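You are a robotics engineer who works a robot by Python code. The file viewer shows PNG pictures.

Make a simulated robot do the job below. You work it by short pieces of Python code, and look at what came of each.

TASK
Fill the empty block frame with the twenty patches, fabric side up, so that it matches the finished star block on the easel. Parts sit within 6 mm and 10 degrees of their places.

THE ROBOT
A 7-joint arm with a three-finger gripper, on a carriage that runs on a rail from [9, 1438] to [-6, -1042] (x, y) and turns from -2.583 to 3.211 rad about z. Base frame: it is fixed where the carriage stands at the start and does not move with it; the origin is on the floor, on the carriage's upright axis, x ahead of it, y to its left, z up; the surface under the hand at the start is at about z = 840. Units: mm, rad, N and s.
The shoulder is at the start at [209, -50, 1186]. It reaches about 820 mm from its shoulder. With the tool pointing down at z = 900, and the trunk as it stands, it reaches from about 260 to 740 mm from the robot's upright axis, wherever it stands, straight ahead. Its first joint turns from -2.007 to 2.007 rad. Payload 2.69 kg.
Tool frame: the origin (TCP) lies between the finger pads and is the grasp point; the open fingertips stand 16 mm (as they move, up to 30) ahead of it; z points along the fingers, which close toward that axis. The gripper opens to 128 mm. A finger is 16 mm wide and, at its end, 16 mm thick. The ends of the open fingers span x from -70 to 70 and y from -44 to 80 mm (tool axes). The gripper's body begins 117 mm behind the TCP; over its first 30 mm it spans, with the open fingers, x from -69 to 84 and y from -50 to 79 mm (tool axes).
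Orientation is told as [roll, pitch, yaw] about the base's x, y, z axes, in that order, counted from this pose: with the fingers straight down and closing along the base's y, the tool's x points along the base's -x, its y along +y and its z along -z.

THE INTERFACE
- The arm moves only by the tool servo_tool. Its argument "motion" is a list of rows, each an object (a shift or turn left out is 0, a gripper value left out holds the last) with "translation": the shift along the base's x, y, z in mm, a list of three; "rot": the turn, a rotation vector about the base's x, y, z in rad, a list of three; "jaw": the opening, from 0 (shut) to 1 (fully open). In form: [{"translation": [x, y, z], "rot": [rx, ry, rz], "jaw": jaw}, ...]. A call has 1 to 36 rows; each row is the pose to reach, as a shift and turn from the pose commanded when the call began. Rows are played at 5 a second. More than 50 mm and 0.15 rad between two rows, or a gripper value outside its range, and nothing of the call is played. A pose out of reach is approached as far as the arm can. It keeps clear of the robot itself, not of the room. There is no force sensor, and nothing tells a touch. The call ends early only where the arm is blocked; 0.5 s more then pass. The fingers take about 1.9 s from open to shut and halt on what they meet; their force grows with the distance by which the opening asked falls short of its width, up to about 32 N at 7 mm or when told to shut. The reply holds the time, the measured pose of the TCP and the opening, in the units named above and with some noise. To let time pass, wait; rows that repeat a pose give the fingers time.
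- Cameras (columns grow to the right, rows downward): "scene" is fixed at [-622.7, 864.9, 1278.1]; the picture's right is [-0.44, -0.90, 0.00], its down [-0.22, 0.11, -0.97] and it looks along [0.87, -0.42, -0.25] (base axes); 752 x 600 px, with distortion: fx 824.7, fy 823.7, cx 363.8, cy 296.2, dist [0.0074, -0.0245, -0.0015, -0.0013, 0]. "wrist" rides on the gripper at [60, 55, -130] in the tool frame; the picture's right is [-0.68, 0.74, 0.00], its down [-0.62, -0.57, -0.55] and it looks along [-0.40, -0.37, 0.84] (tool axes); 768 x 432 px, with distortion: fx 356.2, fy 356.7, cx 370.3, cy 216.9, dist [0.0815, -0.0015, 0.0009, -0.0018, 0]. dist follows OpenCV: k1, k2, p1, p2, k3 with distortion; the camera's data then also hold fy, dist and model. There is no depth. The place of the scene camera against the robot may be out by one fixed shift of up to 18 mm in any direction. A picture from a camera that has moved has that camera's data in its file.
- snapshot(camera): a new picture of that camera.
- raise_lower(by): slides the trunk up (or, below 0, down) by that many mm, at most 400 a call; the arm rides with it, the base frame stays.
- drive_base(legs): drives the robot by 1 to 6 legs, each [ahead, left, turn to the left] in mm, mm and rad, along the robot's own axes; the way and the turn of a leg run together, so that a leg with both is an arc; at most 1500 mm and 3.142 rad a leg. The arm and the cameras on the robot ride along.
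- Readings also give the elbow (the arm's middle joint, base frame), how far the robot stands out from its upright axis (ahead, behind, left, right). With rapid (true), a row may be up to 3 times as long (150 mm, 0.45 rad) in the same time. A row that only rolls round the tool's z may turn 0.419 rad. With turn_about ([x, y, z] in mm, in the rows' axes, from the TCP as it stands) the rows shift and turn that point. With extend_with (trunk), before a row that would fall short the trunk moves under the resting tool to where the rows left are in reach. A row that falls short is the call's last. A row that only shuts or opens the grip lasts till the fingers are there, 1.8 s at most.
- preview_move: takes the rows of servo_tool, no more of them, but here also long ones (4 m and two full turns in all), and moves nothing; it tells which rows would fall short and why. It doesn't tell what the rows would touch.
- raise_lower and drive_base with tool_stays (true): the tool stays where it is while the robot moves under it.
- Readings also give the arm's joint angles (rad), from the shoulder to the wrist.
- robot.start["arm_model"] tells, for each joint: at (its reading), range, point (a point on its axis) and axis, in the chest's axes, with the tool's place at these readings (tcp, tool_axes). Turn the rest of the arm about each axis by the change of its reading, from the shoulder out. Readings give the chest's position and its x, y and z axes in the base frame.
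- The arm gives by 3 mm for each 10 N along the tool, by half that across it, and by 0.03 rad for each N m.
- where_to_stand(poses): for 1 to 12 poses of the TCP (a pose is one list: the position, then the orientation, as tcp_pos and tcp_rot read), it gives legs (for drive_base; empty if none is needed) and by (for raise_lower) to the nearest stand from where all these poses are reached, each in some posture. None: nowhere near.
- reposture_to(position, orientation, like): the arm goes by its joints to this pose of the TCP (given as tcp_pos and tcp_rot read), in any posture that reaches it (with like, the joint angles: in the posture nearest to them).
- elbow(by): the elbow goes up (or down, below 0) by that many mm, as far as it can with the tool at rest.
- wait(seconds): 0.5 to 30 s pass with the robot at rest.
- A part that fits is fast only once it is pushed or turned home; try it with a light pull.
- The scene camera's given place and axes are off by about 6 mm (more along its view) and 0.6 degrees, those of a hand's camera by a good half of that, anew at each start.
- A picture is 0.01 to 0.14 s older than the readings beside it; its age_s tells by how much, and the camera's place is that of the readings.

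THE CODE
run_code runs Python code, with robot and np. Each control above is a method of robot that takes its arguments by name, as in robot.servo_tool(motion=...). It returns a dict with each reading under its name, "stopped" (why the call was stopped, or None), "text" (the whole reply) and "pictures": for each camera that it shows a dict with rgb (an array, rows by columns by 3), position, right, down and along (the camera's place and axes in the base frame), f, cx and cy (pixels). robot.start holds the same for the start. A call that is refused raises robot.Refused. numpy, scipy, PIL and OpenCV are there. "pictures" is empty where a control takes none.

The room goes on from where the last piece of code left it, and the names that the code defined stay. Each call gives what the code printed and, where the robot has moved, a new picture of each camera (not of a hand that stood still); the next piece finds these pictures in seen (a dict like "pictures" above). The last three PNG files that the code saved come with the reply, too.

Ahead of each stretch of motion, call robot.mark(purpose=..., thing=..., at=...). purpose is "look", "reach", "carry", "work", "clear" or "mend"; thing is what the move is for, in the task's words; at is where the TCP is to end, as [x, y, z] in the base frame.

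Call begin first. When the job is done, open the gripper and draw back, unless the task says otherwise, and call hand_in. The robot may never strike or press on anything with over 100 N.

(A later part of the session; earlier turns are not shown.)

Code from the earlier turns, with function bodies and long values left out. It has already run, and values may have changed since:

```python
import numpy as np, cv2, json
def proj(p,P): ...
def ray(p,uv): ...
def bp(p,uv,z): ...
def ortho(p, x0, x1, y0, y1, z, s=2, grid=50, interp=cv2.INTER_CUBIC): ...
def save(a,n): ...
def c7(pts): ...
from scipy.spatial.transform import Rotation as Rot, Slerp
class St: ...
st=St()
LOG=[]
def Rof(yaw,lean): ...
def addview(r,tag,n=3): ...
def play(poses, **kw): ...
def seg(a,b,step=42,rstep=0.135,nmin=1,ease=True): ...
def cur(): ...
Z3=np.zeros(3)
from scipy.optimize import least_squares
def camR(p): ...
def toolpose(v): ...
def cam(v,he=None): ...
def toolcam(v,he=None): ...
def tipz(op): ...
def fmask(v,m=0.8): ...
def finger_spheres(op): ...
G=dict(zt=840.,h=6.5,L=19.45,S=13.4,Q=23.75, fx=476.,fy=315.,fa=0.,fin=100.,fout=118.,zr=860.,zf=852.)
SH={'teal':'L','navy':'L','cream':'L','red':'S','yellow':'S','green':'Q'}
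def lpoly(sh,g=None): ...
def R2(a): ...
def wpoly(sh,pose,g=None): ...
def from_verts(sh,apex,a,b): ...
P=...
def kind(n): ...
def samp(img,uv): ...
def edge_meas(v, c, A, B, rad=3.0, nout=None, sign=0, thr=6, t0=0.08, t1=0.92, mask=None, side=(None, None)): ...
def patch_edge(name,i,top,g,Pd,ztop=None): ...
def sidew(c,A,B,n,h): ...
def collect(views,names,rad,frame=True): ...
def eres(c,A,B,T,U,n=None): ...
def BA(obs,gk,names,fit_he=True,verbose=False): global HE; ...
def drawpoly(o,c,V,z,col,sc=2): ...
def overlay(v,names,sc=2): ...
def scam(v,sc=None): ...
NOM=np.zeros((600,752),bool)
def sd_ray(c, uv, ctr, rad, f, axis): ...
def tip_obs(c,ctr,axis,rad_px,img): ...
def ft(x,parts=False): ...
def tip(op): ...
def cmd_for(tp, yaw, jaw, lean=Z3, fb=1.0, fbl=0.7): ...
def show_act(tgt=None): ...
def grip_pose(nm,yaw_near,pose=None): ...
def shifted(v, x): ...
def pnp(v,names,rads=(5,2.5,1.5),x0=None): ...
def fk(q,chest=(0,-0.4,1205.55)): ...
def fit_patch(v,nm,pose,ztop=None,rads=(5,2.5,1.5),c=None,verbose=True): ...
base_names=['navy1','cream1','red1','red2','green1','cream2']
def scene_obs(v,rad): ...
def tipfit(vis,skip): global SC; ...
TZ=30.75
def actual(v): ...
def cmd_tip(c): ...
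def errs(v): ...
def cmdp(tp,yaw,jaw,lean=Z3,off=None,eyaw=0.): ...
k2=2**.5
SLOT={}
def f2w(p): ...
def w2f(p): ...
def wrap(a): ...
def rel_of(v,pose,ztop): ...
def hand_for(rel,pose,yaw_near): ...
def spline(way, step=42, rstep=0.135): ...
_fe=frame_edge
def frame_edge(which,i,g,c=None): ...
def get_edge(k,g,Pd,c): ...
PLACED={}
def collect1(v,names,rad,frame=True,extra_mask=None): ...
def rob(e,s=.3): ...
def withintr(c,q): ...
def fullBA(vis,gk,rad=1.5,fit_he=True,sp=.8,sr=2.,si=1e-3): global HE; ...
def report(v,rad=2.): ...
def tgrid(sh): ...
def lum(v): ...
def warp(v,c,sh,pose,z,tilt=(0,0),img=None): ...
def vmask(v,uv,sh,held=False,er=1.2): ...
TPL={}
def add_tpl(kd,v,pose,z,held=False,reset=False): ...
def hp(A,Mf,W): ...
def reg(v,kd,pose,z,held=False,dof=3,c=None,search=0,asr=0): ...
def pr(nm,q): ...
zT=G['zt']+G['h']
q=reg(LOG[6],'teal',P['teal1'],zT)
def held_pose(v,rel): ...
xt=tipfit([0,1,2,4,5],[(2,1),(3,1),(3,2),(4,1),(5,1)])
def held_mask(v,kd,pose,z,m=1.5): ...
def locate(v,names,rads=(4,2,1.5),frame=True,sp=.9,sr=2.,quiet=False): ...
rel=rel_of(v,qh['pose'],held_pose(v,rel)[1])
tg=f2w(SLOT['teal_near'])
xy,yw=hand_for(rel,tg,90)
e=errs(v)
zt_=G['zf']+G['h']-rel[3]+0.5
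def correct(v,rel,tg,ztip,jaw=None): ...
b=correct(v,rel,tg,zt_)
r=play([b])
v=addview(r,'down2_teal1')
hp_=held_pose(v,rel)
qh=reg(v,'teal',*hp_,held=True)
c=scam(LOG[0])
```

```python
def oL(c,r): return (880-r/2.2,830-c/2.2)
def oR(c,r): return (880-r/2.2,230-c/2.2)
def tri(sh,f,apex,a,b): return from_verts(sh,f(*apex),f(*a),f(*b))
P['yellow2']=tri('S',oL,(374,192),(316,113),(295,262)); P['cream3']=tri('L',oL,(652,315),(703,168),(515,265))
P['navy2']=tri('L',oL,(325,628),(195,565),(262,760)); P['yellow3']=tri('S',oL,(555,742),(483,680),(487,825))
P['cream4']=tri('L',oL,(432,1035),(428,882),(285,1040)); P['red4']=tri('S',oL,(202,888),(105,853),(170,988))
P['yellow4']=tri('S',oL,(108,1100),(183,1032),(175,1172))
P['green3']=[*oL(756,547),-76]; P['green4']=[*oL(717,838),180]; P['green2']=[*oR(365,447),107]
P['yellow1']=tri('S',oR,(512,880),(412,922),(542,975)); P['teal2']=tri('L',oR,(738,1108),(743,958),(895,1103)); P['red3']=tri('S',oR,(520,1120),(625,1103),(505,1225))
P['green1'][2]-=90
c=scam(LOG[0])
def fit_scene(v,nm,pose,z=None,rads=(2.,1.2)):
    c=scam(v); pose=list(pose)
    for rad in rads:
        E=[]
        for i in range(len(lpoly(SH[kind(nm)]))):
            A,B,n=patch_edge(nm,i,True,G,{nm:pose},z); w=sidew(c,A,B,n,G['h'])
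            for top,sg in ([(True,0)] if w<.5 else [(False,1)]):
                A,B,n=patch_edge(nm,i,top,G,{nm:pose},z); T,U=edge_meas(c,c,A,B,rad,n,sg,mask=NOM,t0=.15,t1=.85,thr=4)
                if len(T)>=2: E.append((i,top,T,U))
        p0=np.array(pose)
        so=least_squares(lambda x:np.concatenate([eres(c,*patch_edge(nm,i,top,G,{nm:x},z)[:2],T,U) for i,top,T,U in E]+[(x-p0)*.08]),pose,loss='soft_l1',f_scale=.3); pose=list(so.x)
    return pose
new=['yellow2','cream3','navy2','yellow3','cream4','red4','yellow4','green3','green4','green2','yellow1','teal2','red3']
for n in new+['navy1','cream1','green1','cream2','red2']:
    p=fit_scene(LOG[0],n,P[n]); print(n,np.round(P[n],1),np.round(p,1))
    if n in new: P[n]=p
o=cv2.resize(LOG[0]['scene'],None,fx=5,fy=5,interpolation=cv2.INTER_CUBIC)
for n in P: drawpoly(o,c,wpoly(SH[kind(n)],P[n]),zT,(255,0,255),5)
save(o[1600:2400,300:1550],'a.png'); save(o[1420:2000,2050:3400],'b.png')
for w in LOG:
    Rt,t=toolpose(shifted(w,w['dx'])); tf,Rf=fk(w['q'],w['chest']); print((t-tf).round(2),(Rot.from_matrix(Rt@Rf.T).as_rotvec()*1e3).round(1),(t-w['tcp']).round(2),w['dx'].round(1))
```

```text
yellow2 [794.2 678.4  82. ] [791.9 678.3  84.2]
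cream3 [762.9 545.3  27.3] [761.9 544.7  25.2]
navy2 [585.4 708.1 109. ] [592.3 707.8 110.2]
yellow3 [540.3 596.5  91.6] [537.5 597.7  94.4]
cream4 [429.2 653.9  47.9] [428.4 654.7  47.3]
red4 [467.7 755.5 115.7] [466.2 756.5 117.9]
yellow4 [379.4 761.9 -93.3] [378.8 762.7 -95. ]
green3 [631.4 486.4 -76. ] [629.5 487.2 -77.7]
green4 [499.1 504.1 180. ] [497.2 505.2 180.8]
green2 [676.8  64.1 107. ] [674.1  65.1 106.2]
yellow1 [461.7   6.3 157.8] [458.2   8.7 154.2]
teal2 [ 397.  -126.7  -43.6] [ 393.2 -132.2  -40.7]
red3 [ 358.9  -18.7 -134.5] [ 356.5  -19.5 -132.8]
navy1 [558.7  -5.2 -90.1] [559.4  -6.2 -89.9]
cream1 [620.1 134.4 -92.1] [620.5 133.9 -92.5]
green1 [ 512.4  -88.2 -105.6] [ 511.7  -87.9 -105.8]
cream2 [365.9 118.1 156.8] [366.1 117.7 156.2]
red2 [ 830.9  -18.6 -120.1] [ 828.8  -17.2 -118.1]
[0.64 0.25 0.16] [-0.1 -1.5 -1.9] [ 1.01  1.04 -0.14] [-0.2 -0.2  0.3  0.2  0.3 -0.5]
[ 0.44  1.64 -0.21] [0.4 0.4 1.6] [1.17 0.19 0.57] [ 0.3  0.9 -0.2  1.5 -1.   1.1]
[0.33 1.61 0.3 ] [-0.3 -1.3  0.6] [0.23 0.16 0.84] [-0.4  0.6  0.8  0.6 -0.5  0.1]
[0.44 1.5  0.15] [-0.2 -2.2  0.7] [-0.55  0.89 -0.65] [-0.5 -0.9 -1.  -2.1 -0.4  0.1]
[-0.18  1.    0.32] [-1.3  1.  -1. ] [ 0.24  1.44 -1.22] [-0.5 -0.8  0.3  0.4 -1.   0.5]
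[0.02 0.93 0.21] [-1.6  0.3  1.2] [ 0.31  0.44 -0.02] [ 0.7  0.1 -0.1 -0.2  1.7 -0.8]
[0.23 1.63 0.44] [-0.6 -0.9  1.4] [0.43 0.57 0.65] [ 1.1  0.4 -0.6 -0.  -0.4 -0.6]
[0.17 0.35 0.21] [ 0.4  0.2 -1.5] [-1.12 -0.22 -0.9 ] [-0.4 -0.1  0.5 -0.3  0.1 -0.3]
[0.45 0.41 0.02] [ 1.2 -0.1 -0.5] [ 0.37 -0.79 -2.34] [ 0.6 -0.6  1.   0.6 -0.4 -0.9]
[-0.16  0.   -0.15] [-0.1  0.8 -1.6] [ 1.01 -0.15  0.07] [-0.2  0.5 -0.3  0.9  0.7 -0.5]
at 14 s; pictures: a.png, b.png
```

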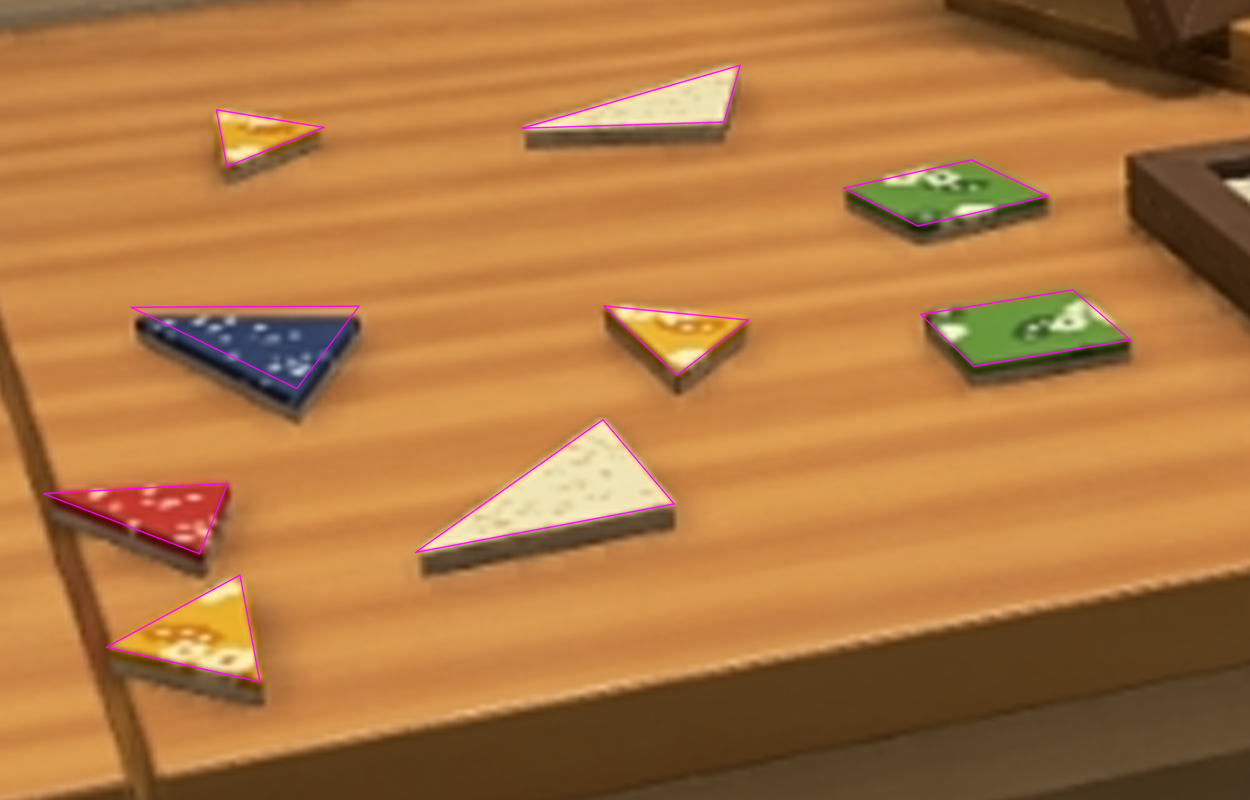

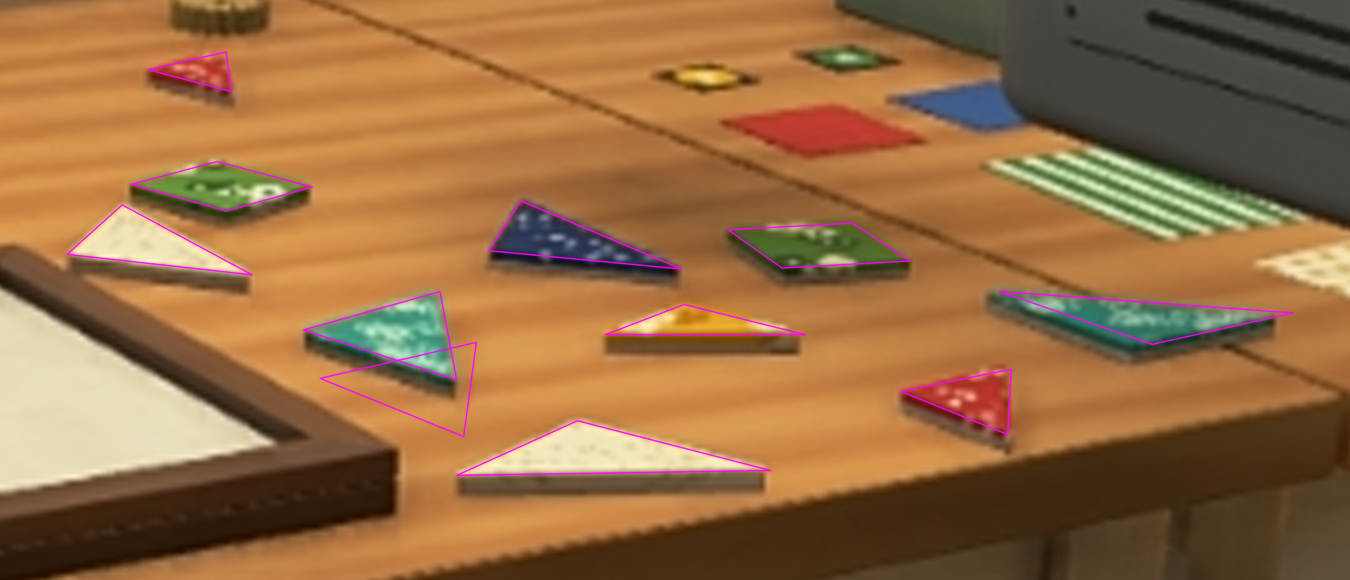

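```python
P['navy2']=[585.4,708.1,109.]; P['teal2']=[397.,-126.7,-43.6]
del P['teal0']
for w in LOG[:7]: w['names']=[n for n in w['names'] if not n.startswith('teal')]
FKO=np.array([.25,.9,.15]); CH0=np.array([0,-.4,1205.55])
def fk_full(r):
    t,R=fk(r['joint angles'],(0,0,0)); A=np.array(r['chest axes']).T
    return A@t+np.array(r['chest position'])+FKO, A@R
def look(r,tag,n=3):
    v=addview(r,tag,n); Rt,t=toolpose(v); tf,Rf=fk_full(r)
    d=np.r_[(tf+Rf@[0,0,31.3])-(t+Rt@[0,0,31.3]),Rot.from_matrix(Rf@Rt.T).as_rotvec()*1e3]
    v['prior']=d*[.7,.6,.9,.6,.6,.6]; v['dx']=v['prior'].copy(); v['names']=[]; v['t']=r['t']; return v
SPR=np.array([.6,.7,.3,1.2,1.2,1.5])
def locate(v,names,rads=(4,2,1.5),frame=True,quiet=False):
    v['names']=list(names)
    for rad in rads:
        ob=collect1(v,names,rad,frame)
        def f(x):
            c=cam(shifted(v,x)); e=np.concatenate([eres(c,*get_edge(k,G,P,c),T,U) for _,k,T,U in ob]+[np.zeros(1)])
            return np.r_[rob(e),(x-v['prior'])/SPR]
        so=least_squares(f,v['dx']); v['dx']=so.x
    v['H']=so.jac.T@so.jac; sd=np.sqrt(np.diag(np.linalg.inv(v['H']))); a,y,l=actual(v); e=errs(v)
    if not quiet: print('loc d',(so.x-v['prior']).round(1),'sd',sd[:3].round(2),'med',(np.median(np.abs(so.fun))/1.5).round(2),len(so.fun),'| tip',a.round(2),round(y,2),np.degrees(l[:2]).round(2),'| act-cmd',e[0].round(2),round(e[1],2))
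def grip_pose(nm,yaw_near,pose=None):
    x,y,a=P[nm] if pose is None else pose; sh=SH[kind(nm)]
    if sh=='Q':
        yaw=a+45; yaw+=30*np.round((yaw_near-yaw)/30)
        az=[yaw+90+120*m for m in range(3)]; az=min(az,key=lambda z:abs((z-a)%90-45)); n=R2(az)@[1,0]
        h=G['Q']; d=((h*k2+8)*.9659-(h+8))/(.9659+.7071); r=h*k2+8-d
        return np.array([x,y])+n*d,yaw,2*(r-8)
    n=R2(a)@[1,0]; r=1.0204*(G[sh]+8); yaw=a-90; yaw+=120*np.round((yaw_near-yaw)/120)
    return np.array([x,y])-n*(r-G[sh]-8),yaw,2*(r-8)
OFF=np.array([.6,.8,.4]); GH=3.4
def tail(b,dzs): return [(b[0]+[0,0,d],)+tuple(b[1:]) for d in dzs]
NAMES=dict(teal='teal triangle patch',navy='navy triangle patch',cream='cream triangle patch',red='red triangle patch',yellow='yellow triangle patch',green='green square patch')
def release(extra=7):
    a=cur(); j=(st.last['opening']+extra)/128
    robot.mark(purpose='clear',thing=NAMES[kind(st.nm)],at=[float(x) for x in a[0]+[0,0,25]])
    return play([a[:3]+(j,)])
def reach(nm,yaw_near,dz=0.8,margin=13,via=None):
    c,yaw,w=grip_pose(nm,yaw_near); j=(w+margin)/128; ztip=G['zt']+GH+dz-(TZ-tip(w))
    b=cmdp(np.r_[c,ztip],yaw,j); a=cur(); st.nm=nm
    robot.mark(purpose='reach',thing=NAMES[kind(nm)],at=[float(x) for x in b[0]])
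    d=b[0][:2]-a[0][:2]; D=np.linalg.norm(d); u=np.r_[d/D,0]; zc=G['zr']+TZ+32; dy=yaw-a[1]
    way=[a,(a[0]+[0,0,14],a[1],Z3,a[3]),(np.r_[a[0][:2],zc]+u*min(40,D*.25),a[1]+dy*.15,Z3,(a[3]+j)/2)]
    if via is not None: way.append((np.r_[via,zc],a[1]+dy*.5,Z3,j))
    way+=[(np.r_[b[0][:2],zc-8]-u*min(30,D*.2),yaw-dy*.06,Z3,j),(b[0]+[0,0,18],yaw,Z3,j)]
    rows=spline(way)+tail(b,[7,2,0]); 
    # jaw: one step, so that it does not go by way of wider openings
    rows=[(p,y,l,(a[3] if i<2 else j)) for i,(p,y,l,_) in enumerate(rows)]
    r=play(rows); return look(r,'at_'+nm)
st.nm='teal1'; PLACED['teal1']='teal_near'; P['teal1']=list(qh['pose'])
release()
v=reach('green1',30)
locate(v,[],frame=False)
p=fit_patch(shifted(v,v['dx']),'green1',P['green1'])
o=overlay(shifted(v,v['dx']),[],4); drawpoly(o,cam(shifted(v,v['dx'])),wpoly('Q',p),zT,(255,0,255),4); save(o[200:1200,1000:2000],'a.png')
```

```text
t 14.9 tcp [451.9, 316.3, 886.0] rot [-1.100e-01 -6.000e-02  9.064e+01] open 48.5 | cmd [452.6 315.5 885.7] 90.58 q [-0.07, -0.841, 0.899, 1.763, -0.14, 0.552, -0.812] chest [-0.0, -0.4, 1205.5]
t 18.6 tcp [510.5, -84.4, 872.7] rot [ 0.06  0.06 29.45] open 71.6 | cmd [509.6 -85.1 872.2] 29.44 q [0.62, -0.641, 0.833, 2.086, -0.065, 0.257, -0.557] chest [0.3, 1.3, 1205.2]
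loc d [0. 0. 0. 0. 0. 0.] sd [0.6 0.7 0.3] med 0.0 7 | tip [509.91 -82.73 842.09] 29.42 [-0.   -0.04] | act-cmd [0.64 1.79 0.64] -0.02
green1 [ 511.6   -86.66 -105.02] med 0.17 [(0, 29), (1, 29), (2, 29), (3, 18), (3, 34)]
at 19 s; pictures: scene, wrist, a.png
```

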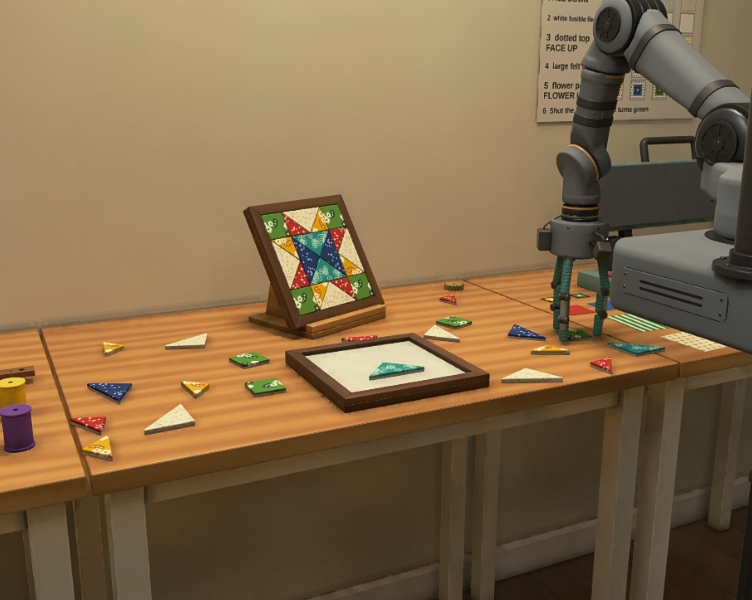

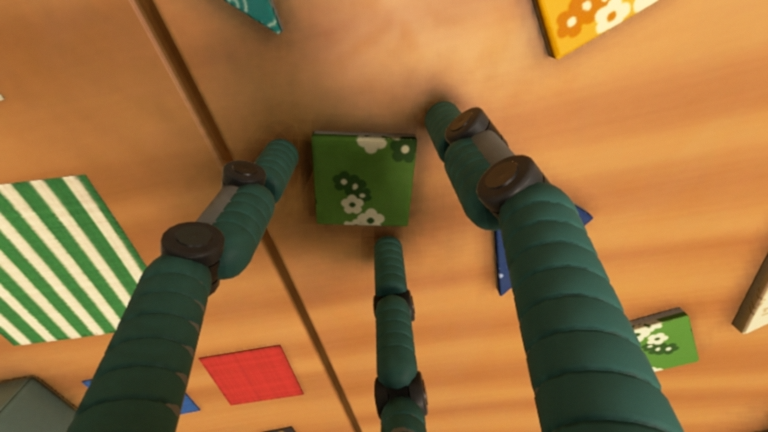

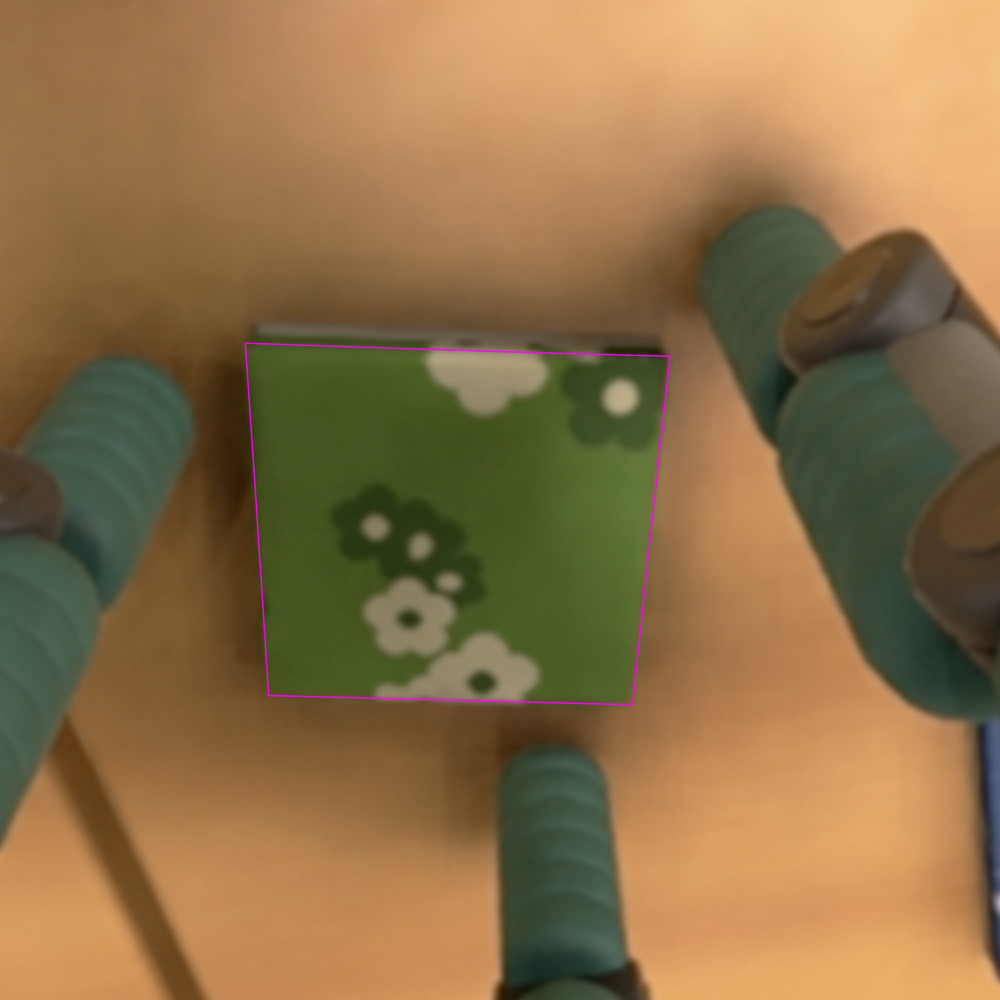

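```python
print(st.last['text'])
P['green1']=p; add_tpl('green',v,p,zT,reset=True)
def gap(Va,Vb):
    best=-1e9
    for A,B in ((Va,Vb),(Vb,Va)):
        e=np.roll(A,-1,0)-A; n=np.stack([e[:,1],-e[:,0]],1); n/=np.linalg.norm(n,axis=1)[:,None]
        best=max(best,((B[None]-A[:,None])*n[:,None]).sum(2).min(1).max())
    return best
def clear(kd,pose,skip=None):
    V=wpoly(SH[kd],w2f(pose)); out={'wfar':G['fin']-V[:,0].max(),'wnear':G['fin']+V[:,0].min(),'wleft':G['fin']-V[:,1].max(),'wright':G['fin']+V[:,1].min()}
    for n in PLACED:
        if n!=skip: out[PLACED[n]]=gap(V,wpoly(SH[kind(n)],w2f(P[n])))
    return out
def near(cl,t=6): return {k:round(float(x),2) for k,x in cl.items() if x<t}
from scipy.optimize import minimize
def plan(slot,g=.95,bias=-1.5,R=2.2):
    kd=slot.split('_')[0]; p=np.array(SLOT[slot],float); p[:2]+=np.where(p[:2]<55,bias,0); p0=np.array(f2w(p))
    cl=lambda x:np.array(list(clear(kd,x).values()))
    def best(c,R,cap):
        so=minimize(lambda x:-x[3]+.03*np.sum((x[:2]-c[:2])**2)+.15*(x[2]-c[2])**2,np.r_[c,cl(c).min()],method='SLSQP',bounds=[(None,None)]*3+[(None,cap)],
            constraints=[{'type':'ineq','fun':lambda x:cl(x[:3])-x[3]},{'type':'ineq','fun':lambda x:R*R-np.sum((x[:2]-c[:2])**2)}])
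        return so.x
    m=best(np.array(f2w(SLOT[slot])),4,3.)[3]; gg=min(g,m-.02)
    so=minimize(lambda x:np.sum((x[:2]-p0[:2])**2)+4*(x[2]-p0[2])**2,p0,method='SLSQP',constraints=[{'type':'ineq','fun':lambda x:cl(x)-gg}])
    tg=so.x; ins=best(tg,R,2.6)[:3]
    print(slot,'target off',np.round(np.array(w2f(tg))-SLOT[slot],2),near(clear(kd,tg)),'| insert off',np.round(ins-tg,2),near(clear(kd,ins)))
    return tg,ins
tg,ins=plan('green_nearright')
print(grip_pose('green1',30))
```

```text
t: 18.6
tcp_pos: [510.5, -84.4, 872.7]
tcp_rot: [0.001, 0.001, 0.514]
opening: 71.6
joint angles: [0.62, -0.641, 0.833, 2.086, -0.065, 0.257, -0.557]
elbow: [423.6, -84.9, 1371.3]
joints allow a turn about the tool's z of: [3.84, -2.443]
trunk travel left (down, up): [-823.0, 167.0]
robot x, y, heading: [2.1, 0.9, 0.0]
stands out: [578.0, 218.0, 1649.0, 1253.0]
chest position: [0.3, 1.3, 1205.2]
chest axes: [[1.0, 0.0, -0.0001], [0.0, 1.0, 0.0], [0.0001, 0.0, 1.0]]
green_nearright target off [-0.56 -0.56 -0.  ] {'wnear': 0.95, 'wright': 0.95, 'teal_near': 2.81} | insert off [ 0.93  0.93 -0.  ] {'wnear': 1.88, 'wright': 1.88, 'teal_near': 1.88}
(array([509.02333849, -82.18462081]), np.float64(29.978617834179417), 58.524066871837675)
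at 19 s; pictures: none, as the robot has not moved
```

```python
st.ch0=CH0.copy()
def sway(v): return np.array(v['chest'])-st.ch0
def errs_ss(v):
    e=errs(v); return e[0]-sway(v),e[1],e[2]
def close(v,sq=4.5):
    nm=st.nm; c,yaw,w=grip_pose(nm,st.yaw); e=errs_ss(v)
    b=cmdp(np.r_[c,G['zt']+GH-(TZ-tip(w))],yaw,(w+4)/128,lean=st.lean,off=e[0],eyaw=e[1])
    r=play([b,b[:3]+((w-sq)/128,)]); print('expected',round(w+.4,1))
    g=look(r,'grip_'+nm); return g
def measure_grip(g,names=()):
    nm=st.nm; locate(g,names,frame=bool(names)); q=reg(g,kind(nm),P[nm],G['zt']+G['h'],held=True,search=2); pr('grip',q)
    pr('grip6',reg(g,kind(nm),q['pose'],G['zt']+G['h'],held=True,dof=6))
    st.rel=rel_of(g,q['pose'],G['zt']+G['h']); print('rel',np.round(st.rel,2),'sticks out',round(G['h']-st.rel[3]-(tip(g['open'])-TZ),2))
np.set_printoptions(suppress=True,linewidth=200)
g=close(v); measure_grip(g)
save(cv2.resize((255*(g['rgb'][50:300,250:500]/255.)**.7).astype(np.uint8),None,fx=3,fy=3,interpolation=cv2.INTER_CUBIC),'a.png')
```

```text
t 19.5 tcp [510.2, -82.0, 872.0] rot [-0.11 -0.11 29.97] open 58.7 | cmd [509.1 -82.8 870.8] 30.0 q [0.618, -0.644, 0.838, 2.086, -0.065, 0.25, -0.557] chest [0.2, 1.3, 1205.2]
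expected 58.9
loc d [0. 0. 0. 0. 0. 0.] sd [0.6 0.7 0.3] med 0.0 7 | tip [509.66 -80.77 840.6 ] 29.96 [-0.01 -0.07] | act-cmd [0.97 1.51 0.54] -0.04
grip (array([ 511.58,  -85.13, -106.81]), 'ncc', np.float64(0.99), 'frac', np.float64(0.98), 'sd', array([0.01, 0.01, 0.04]))
grip6 (array([ 511.53,  -85.12, -106.85,    0.09,    0.08,   -0.27]), 'ncc', np.float64(0.99), 'frac', np.float64(0.98), 'sd', array([0.1 , 0.03, 0.06, 0.19, 0.27, 0.36]))
rel [  -0.52   -4.74 -136.77    4.8 ] sticks out 2.96
at 20 s; pictures: scene, wrist, a.png
```

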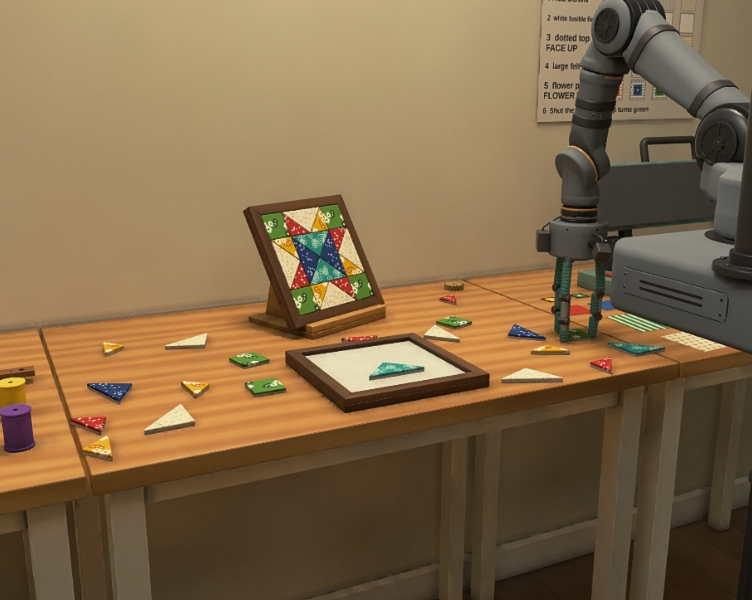

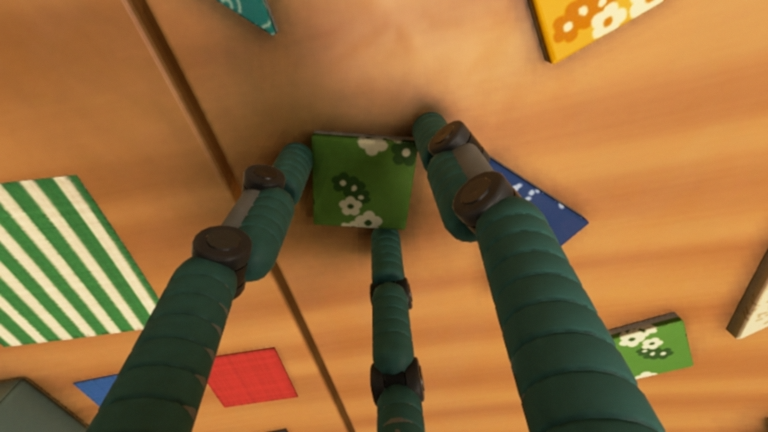

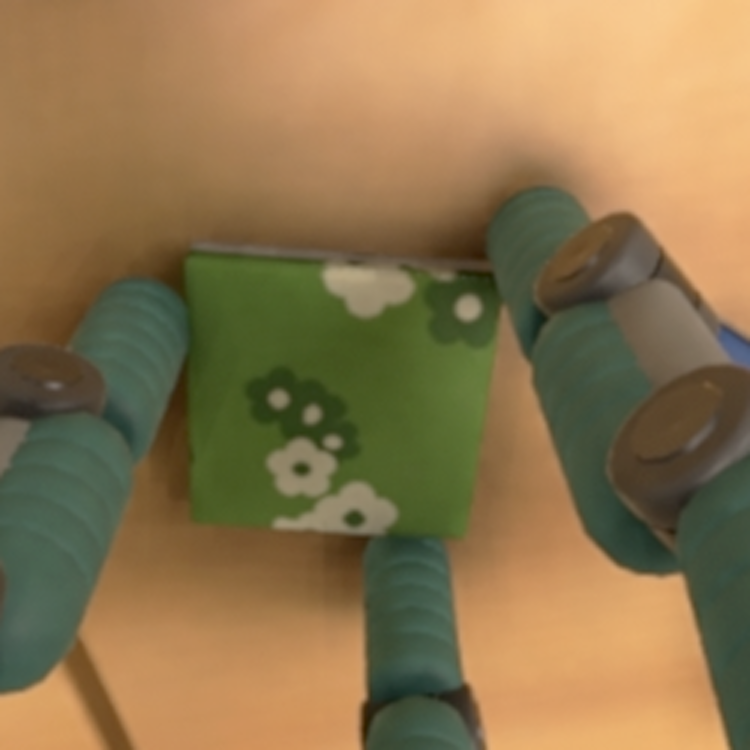

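```python
errs_ss=errs
def spline(way,step=40,rstep=.135,ramp0=2.,ramp1=4.,vend=0.):
    from scipy.interpolate import PchipInterpolator
    X=np.array([np.r_[p,y,l,j] for p,y,l,j in way])
    def cost(D): return np.maximum(np.linalg.norm(D[:,:3],axis=1)/step,np.hypot(np.radians(D[:,3]),np.linalg.norm(D[:,4:7],axis=1))/rstep)
    d=np.maximum(cost(np.diff(X,axis=0)),.7); T=np.r_[0,np.cumsum(d)]; f=PchipInterpolator(T,X)
    n=int(np.ceil(T[-1]+(ramp0+ramp1)/2))
    while True:
        k=np.arange(n)+.5; w=np.minimum(np.sin(np.minimum(k/ramp0,1)*np.pi/2),vend+(1-vend)*np.sin(np.minimum((n-k)/ramp1,1)*np.pi/2))
        Y=f(np.r_[0,np.cumsum(w)/w.sum()*T[-1]]); D=np.diff(Y,axis=0)
        if np.linalg.norm(D[:,:3],axis=1).max()<49 and np.hypot(np.radians(D[:,3]),np.linalg.norm(D[:,4:7],axis=1)).max()<.147: break
        n+=1
    return [(y[:3],y[3],y[4:7],y[7]) for y in Y[1:]]
def cur_off(): return OFF+np.array(st.last['chest position'])-st.ch0
def carry(slot,yaw_near=None,hover=7.5,via=None,**kw):
    nm=st.nm; st.slot=slot; st.tg,st.ins=plan(slot,**kw); rel=st.rel
    if yaw_near is None: yaw_near=45
    xy,yw=hand_for(rel,st.ins,yaw_near); a=cur(); j=a[3]
    b=cmdp(np.r_[xy,G['zr']+hover],yw,j)
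    robot.mark(purpose='carry',thing=NAMES[kind(nm)],at=[float(x) for x in b[0]-[0,0,hover-1]])
    d=b[0][:2]-a[0][:2]; D=np.linalg.norm(d); u=np.r_[d/D,0]; zc=G['zr']+TZ+30; dy=yw-a[1]
    way=[a,(a[0]+[0,0,16],a[1],Z3,j),(np.r_[a[0][:2],zc]+u*min(35,D*.2),a[1]+dy*.15,Z3,j)]
    if via is not None: way.append((np.r_[via,zc],a[1]+dy*.5,Z3,j))
    way+=[(np.r_[b[0][:2],zc-6]-u*min(25,D*.2),yw-dy*.06,Z3,j),(b[0]+[0,0,5],yw,Z3,j),b]
    r=play(spline(way)); return look(r,'hover_'+nm)
def table_names(): return [n for n in base_names if n not in PLACED and n!=st.nm]
def inspect(v,upd=True,show=True):
    nm=st.nm; kd=kind(nm); v['hmask']=held_mask(v,kd,*held_pose(v,st.rel),m=3)
    locate(v,[])
    hp_=held_pose(v,st.rel); q=reg(v,kd,*hp_,held=True); q6=reg(v,kd,q['pose'],hp_[1],held=True,dof=6)
    print('held slip',np.round(np.array(q['pose'])-hp_[0],2),'ncc',round(q['ncc'],2),'frac',round(q['frac'],2),'dz,tilt%',q6['x'][3:].round(2))
    st.rel=rel_of(v,q['pose'],hp_[1]); v['held']=q['pose']; v['hz']=hp_[1]
    for n in PLACED:
        if kind(n) not in TPL: continue
        qq=reg(v,kind(n),P[n],G['zf']+G['h'])
        if qq is not None and qq['frac']>.3:
            dd=np.array(qq['pose'])-P[n]; good=qq['ncc']>.85
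            print('  ',PLACED[n],dd.round(2),'ncc',round(qq['ncc'],2),'frac',round(qq['frac'],2))
            if upd and good:
                w=qq['frac']**2; w0=PW.get(n,0); P[n]=list(np.array(P[n])+dd*w/(w+w0)); PW[n]=min(w0+w,1.5)
    e=np.array(q['pose'])-st.tg; e[2]=wrap(e[2])
    print('vs target',e.round(2),'clear',near(clear(kd,q['pose'])),'tips over rim',round(actual(v)[0][2]+TZ-tip(v['open'])-G['zr'],2),'bottom over floor',round(hp_[1]-G['h']-G['zf'],2))
    if show: save(topview(v,q['pose']),'a.png')
PW={}
def topview(v,held=None,s=4.):
    c=cam(shifted(v,v['dx'])); x0,y0=G['fx']-125,G['fy']-125
    o=ortho(c,x0,x0+250,y0,y0+250,G['zf']+G['h'],s,grid=0); o=(255*(o/255.)**.7).astype(np.uint8)
    def dr(V,col): cv2.polylines(o,[((np.stack([(y0+250-V[:,1])*s,(x0+250-V[:,0])*s],1)-.5)*16).astype(np.int32)],True,col,1,cv2.LINE_AA,4)
    for n in PLACED: dr(wpoly(SH[kind(n)],P[n]),(255,0,255))
    dr(np.array([_fe('in_top',i,G)[0][:2] for i in range(4)]),(0,255,255))
    if held is not None: dr(wpoly(SH[kind(st.nm)],held),(255,255,0))
    return o
v=carry('green_nearright',135); inspect(v)
```

```text
green_nearright target off [-0.56 -0.56 -0.  ] {'wnear': 0.95, 'wright': 0.95, 'teal_near': 2.81} | insert off [ 0.93  0.93 -0.  ] {'wnear': 1.88, 'wright': 1.88, 'teal_near': 1.88}
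t 23.9 tcp [403.3, 237.8, 897.5] rot [  0.06   0.06 136.77] open 58.7 | cmd [402.5 237.3 897.2] 136.72 q [0.14, -1.086, 0.752, 2.103, -0.08, 0.333, -1.525] chest [0.3, 1.2, 1205.2]
loc d [-0.8 -1.2 -0.3  1.3  0.8  1.4] sd [0.1  0.09 0.13] med 0.1 300 | tip [402.24 238.01 866.4 ] 136.72 [-0.    0.16] | act-cmd [ 0.2   1.26 -0.05] -0.0
held slip [ 0.01 -0.07 -0.01] ncc 0.99 frac 0.98 dz,tilt% [ 0.07 -0.04  0.1 ]
   teal_near [-0.14  0.84 -0.01] ncc 0.97 frac 0.67
vs target [ 0.55  1.32 -0.01] clear {'wnear': 1.49, 'wright': 2.26, 'teal_near': 2.34} tips over rim 7.62 bottom over floor 12.5
at 24 s; pictures: scene, wrist, a.png
```

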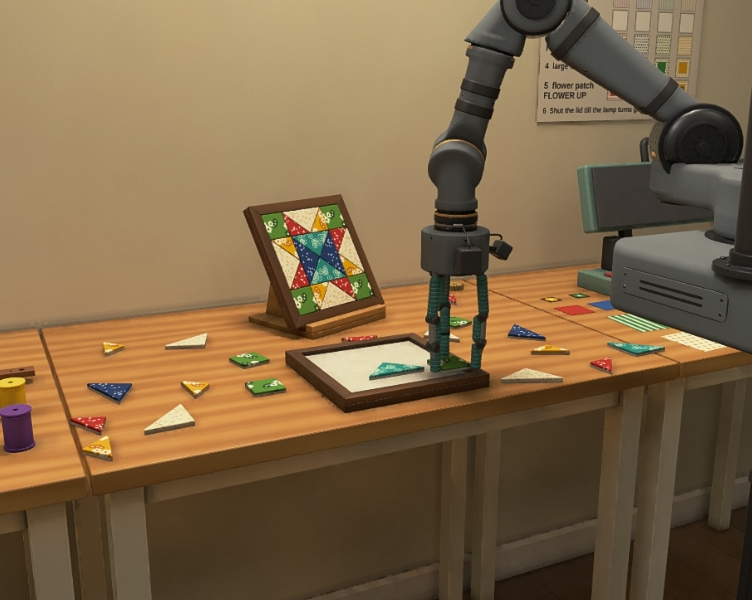

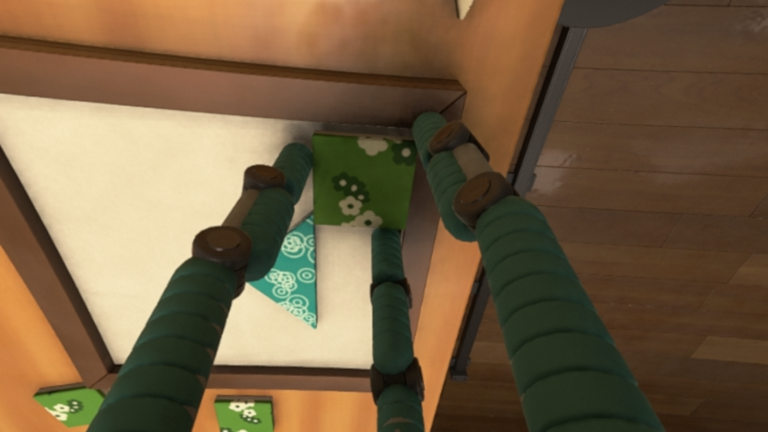

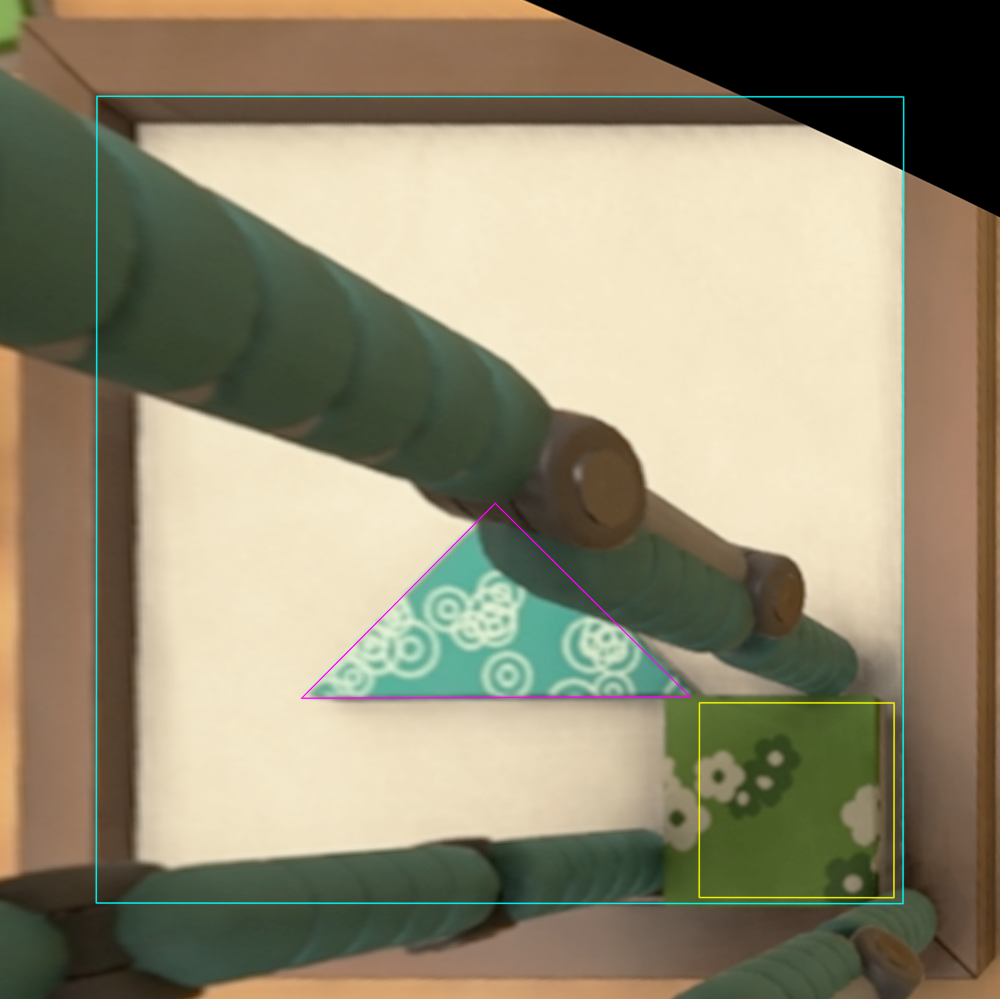

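```python
pr('4',reg(v,'teal',P['teal1'],G['zf']+G['h'],dof=4)); report(v)
p0=list(qh['pose']); print(p0)
print(fit_patch(shifted(v,v['dx']),'teal1',P['teal1'],ztop=G['zf']+G['h']))
print(fit_scene(v,'teal1',p0,z=G['zf']+G['h']), fit_scene(LOG[-2],'teal1',p0,z=G['zf']+G['h']),fit_scene(LOG[0],'teal1',[494.3,110,-121.2]), reg(LOG[2],'teal',[494.3,110,-121.2],zT)['pose'])
c=scam(v); o=cv2.resize(LOG[-2]['scene'][325:415,280:495],None,fx=7,fy=7,interpolation=cv2.INTER_CUBIC); c['cx']-=280;c['cy']-=325
drawpoly(o,c,wpoly('L',p0),G['zf']+G['h'],(255,0,255),7);drawpoly(o,c,wpoly('L',p0),G['zf'],(255,255,0),7)
for wh in('in_top','in_bot','out_top','out_bot'):
    E=[frame_edge(wh,i,G)[0] for i in range(4)]; drawpoly(o,c,np.array(E)[:,:2],E[0][2],(0,255,255),7)
save(o,'a.png'); save(overlay(shifted(v,v['dx']),[]),'b.png')
```

```text
4 (array([451.54, 315.71, 180.22,   0.66]), 'ncc', np.float64(0.97), 'frac', np.float64(0.67), 'sd', array([0.05, 0.17, 0.06, 0.19]))
('f', 'in_bot', 0) 52 0.01 0.08 [ 0.05 -0.08]
('f', 'in_top', 0) 47 -0.12 0.06 [-0.09 -0.04]
('f', 'out_top', 0) 32 0.09 0.04 [0.14 0.05]
('f', 'in_bot', 1) 33 -0.12 0.09 [-0.21 -0.19]
('f', 'in_top', 1) 33 0.1 0.08 [ 0.15 -0.03]
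('f', 'out_top', 1) 29 0.17 0.13 [0.3  0.09]
('f', 'out_top', 2) 24 -0.05 0.11 [-0.11 -0.09]
('f', 'in_top', 3) 41 0.06 0.12 [ 0.12 -0.07]
[np.float64(451.8224455507998), np.float64(315.4727446036026), np.float64(180.21632836387516)]
teal1 [451.86 315.91 180.38] med 0.12 [(0, 38), (1, 9), (1, 9), (2, 27)]
[np.float64(451.8634609789466), np.float64(315.9062227875863), np.float64(180.38153319186912)]
[np.float64(453.0547111440013), np.float64(314.508720219614), np.float64(180.58221107103716)] [np.float64(453.10838178939974), np.float64(314.5390002156086), np.float64(180.71311824680285)] [np.float64(494.20008805439284), np.float64(110.56203185528578), np.float64(-121.23423443626237)] [np.float64(494.4345159965039), np.float64(109.77019285372856), np.float64(-121.26188784957125)]
at 24 s; pictures: a.png, b.png
```

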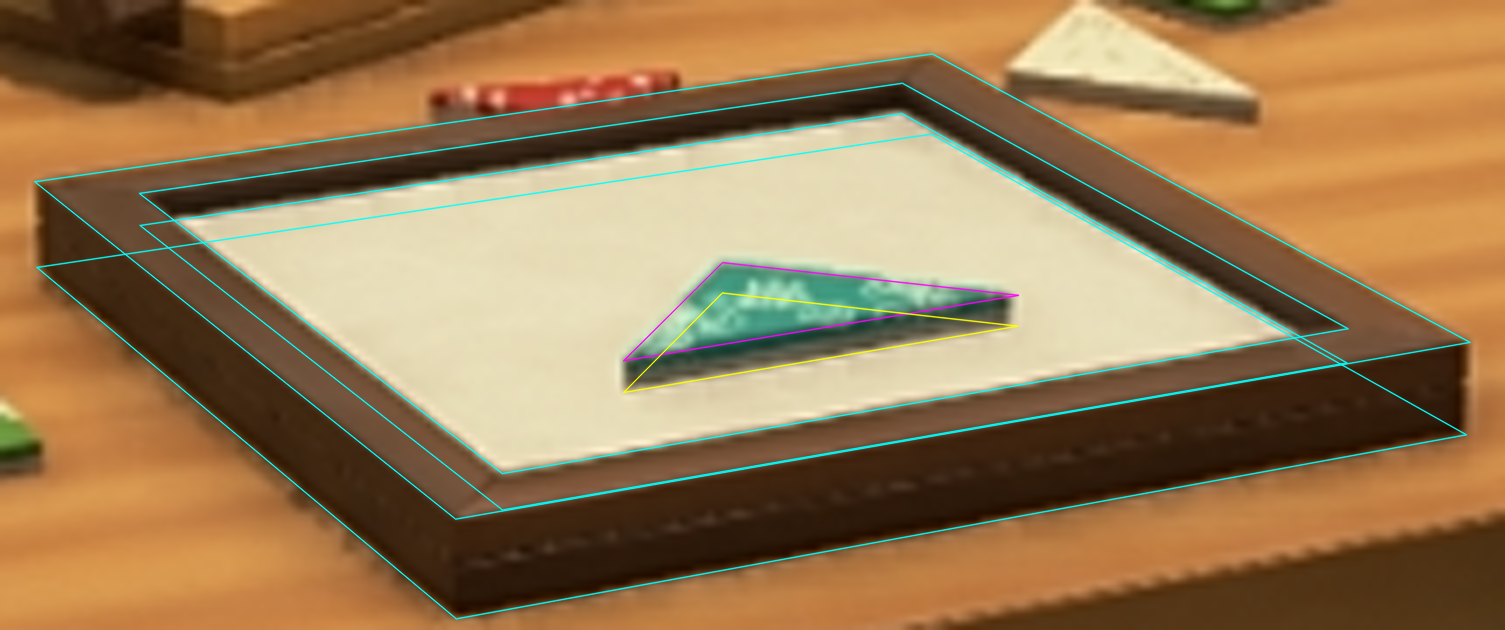

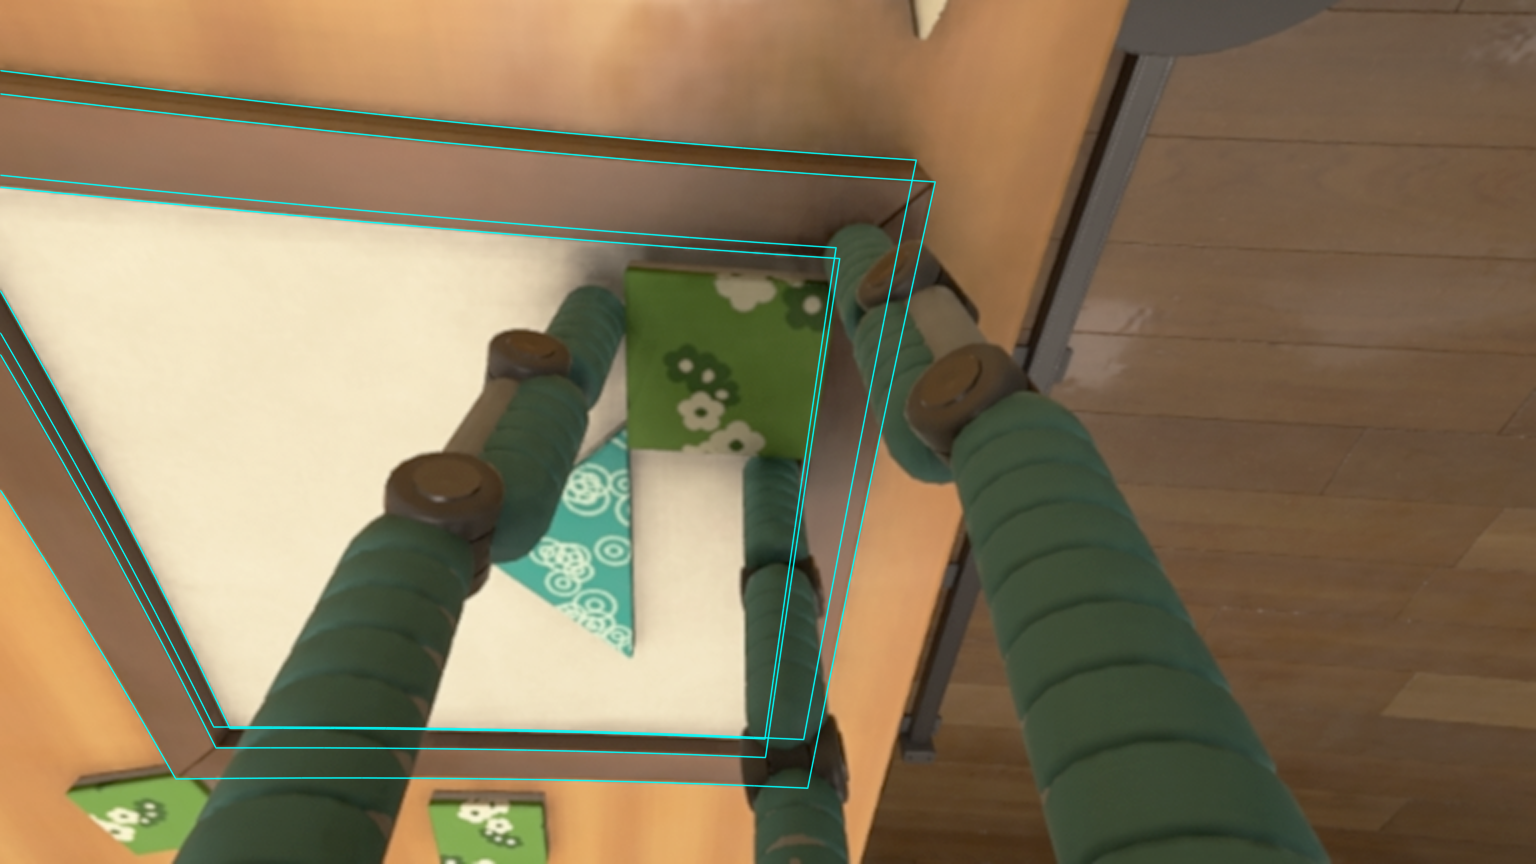

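```python
ZP=859.3; P['teal1']=[451.68,315.6,180.22]; PW['teal1']=1.
def inspect(v,upd=True,show=True,held=True):
    if held:
        nm=st.nm; kd=kind(nm); v['hmask']=held_mask(v,kd,*held_pose(v,st.rel),m=3)
    if len(PLACED)>0: v['noinner']=st.noinner
    locate(v,[])
    if held:
        hp_=held_pose(v,st.rel); q=reg(v,kd,*hp_,held=True); q6=reg(v,kd,q['pose'],hp_[1],held=True,dof=6)
        print('held slip',np.round(np.array(q['pose'])-hp_[0],2),'ncc',round(q['ncc'],2),'frac',round(q['frac'],2),'dz,tilt%',q6['x'][3:].round(2))
        st.rel=rel_of(v,q['pose'],hp_[1]); v['held']=q['pose']; v['hz']=hp_[1]
    for n in PLACED:
        if kind(n) not in TPL: continue
        qq=reg(v,kind(n),P[n],ZP)
        if qq is not None and qq['frac']>.3:
            dd=np.array(qq['pose'])-P[n]; good=qq['ncc']>.85; q4=reg(v,kind(n),qq['pose'],ZP,dof=4)
            print('  ',PLACED[n],dd.round(2),'ncc',round(qq['ncc'],2),'frac',round(qq['frac'],2),'dz',q4['x'][3].round(2),q4['sd'][3].round(2))
            if upd and good:
                w=qq['frac']**2; w0=PW.get(n,0); P[n]=list(np.array(P[n])+dd*w/(w+w0)); PW[n]=min(w0+w,1.5)
    if held:
        e=np.array(q['pose'])-st.tg; e[2]=wrap(e[2])
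        print('vs target',e.round(2),'clear',near(clear(kd,q['pose'])),'tips over rim',round(actual(v)[0][2]+TZ-tip(v['open'])-G['zr'],2),'bottom under rim',round(G['zr']-hp_[1]+G['h'],2))
    if show: save(topview(v,q['pose'] if held else None),'a.png')
st.noinner=False
def topview(v,held=None,s=4.):
    c=cam(shifted(v,v['dx'])); x0,y0=G['fx']-125,G['fy']-125
    o=ortho(c,x0,x0+250,y0,y0+250,ZP,s,grid=0); o=(255*(o/255.)**.7).astype(np.uint8)
    def dr(V,col): cv2.polylines(o,[((np.stack([(y0+250-V[:,1])*s,(x0+250-V[:,0])*s],1)-.5)*16).astype(np.int32)],True,col,1,cv2.LINE_AA,4)
    for n in PLACED: dr(wpoly(SH[kind(n)],P[n]),(255,0,255))
    dr(np.array([_fe('in_top',i,G)[0][:2] for i in range(4)]),(0,255,255))
    if held is not None: dr(wpoly(SH[kind(st.nm)],held),(255,255,0))
    return o
def ztip_for(v,over): return G['zr']+over-(TZ-tip(v['open']))
def insert(v,pose=None,over=1.0):
    b=correct(v,st.rel,st.ins if pose is None else pose,ztip_for(v,over)); dz=st.pos[2]-b[0][2]
    rows=tail(b,[dz*.7,dz*.3,0]) if dz>3.5 else (tail(b,[dz*.5,0]) if dz>1.5 else [b])
    r=play(rows); return look(r,'in_'+st.nm)
v=insert(v); inspect(v)
```

```text
t 24.7 tcp [403.7, 237.9, 892.6] rot [  0.06   0.06 136.77] open 58.7 | cmd [402.8 236.9 890.6] 136.73 q [0.141, -1.086, 0.771, 2.1, -0.079, 0.314, -1.522] chest [0.2, 1.4, 1205.3]
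loc d [-0.2 -1.4 -0.6  0.4  1.9 -0.3] sd [0.1  0.09 0.13] med 0.1 291 | tip [403.1  237.82 860.32] 136.78 [-0.08  0.14] | act-cmd [0.68 1.46 0.49] 0.05
held slip [ 0.    0.01 -0.01] ncc 0.99 frac 0.98 dz,tilt% [ 0.02 -0.07  0.05]
   teal_near [-0.2   0.15  0.04] ncc 0.97 frac 0.72 dz 0.1 0.17
vs target [1.41 1.14 0.04] clear {'wnear': 2.34, 'wright': 2.07, 'teal_near': 1.82} tips over rim 1.54 bottom under rim 1.42
at 25 s; pictures: scene, wrist, a.png
```

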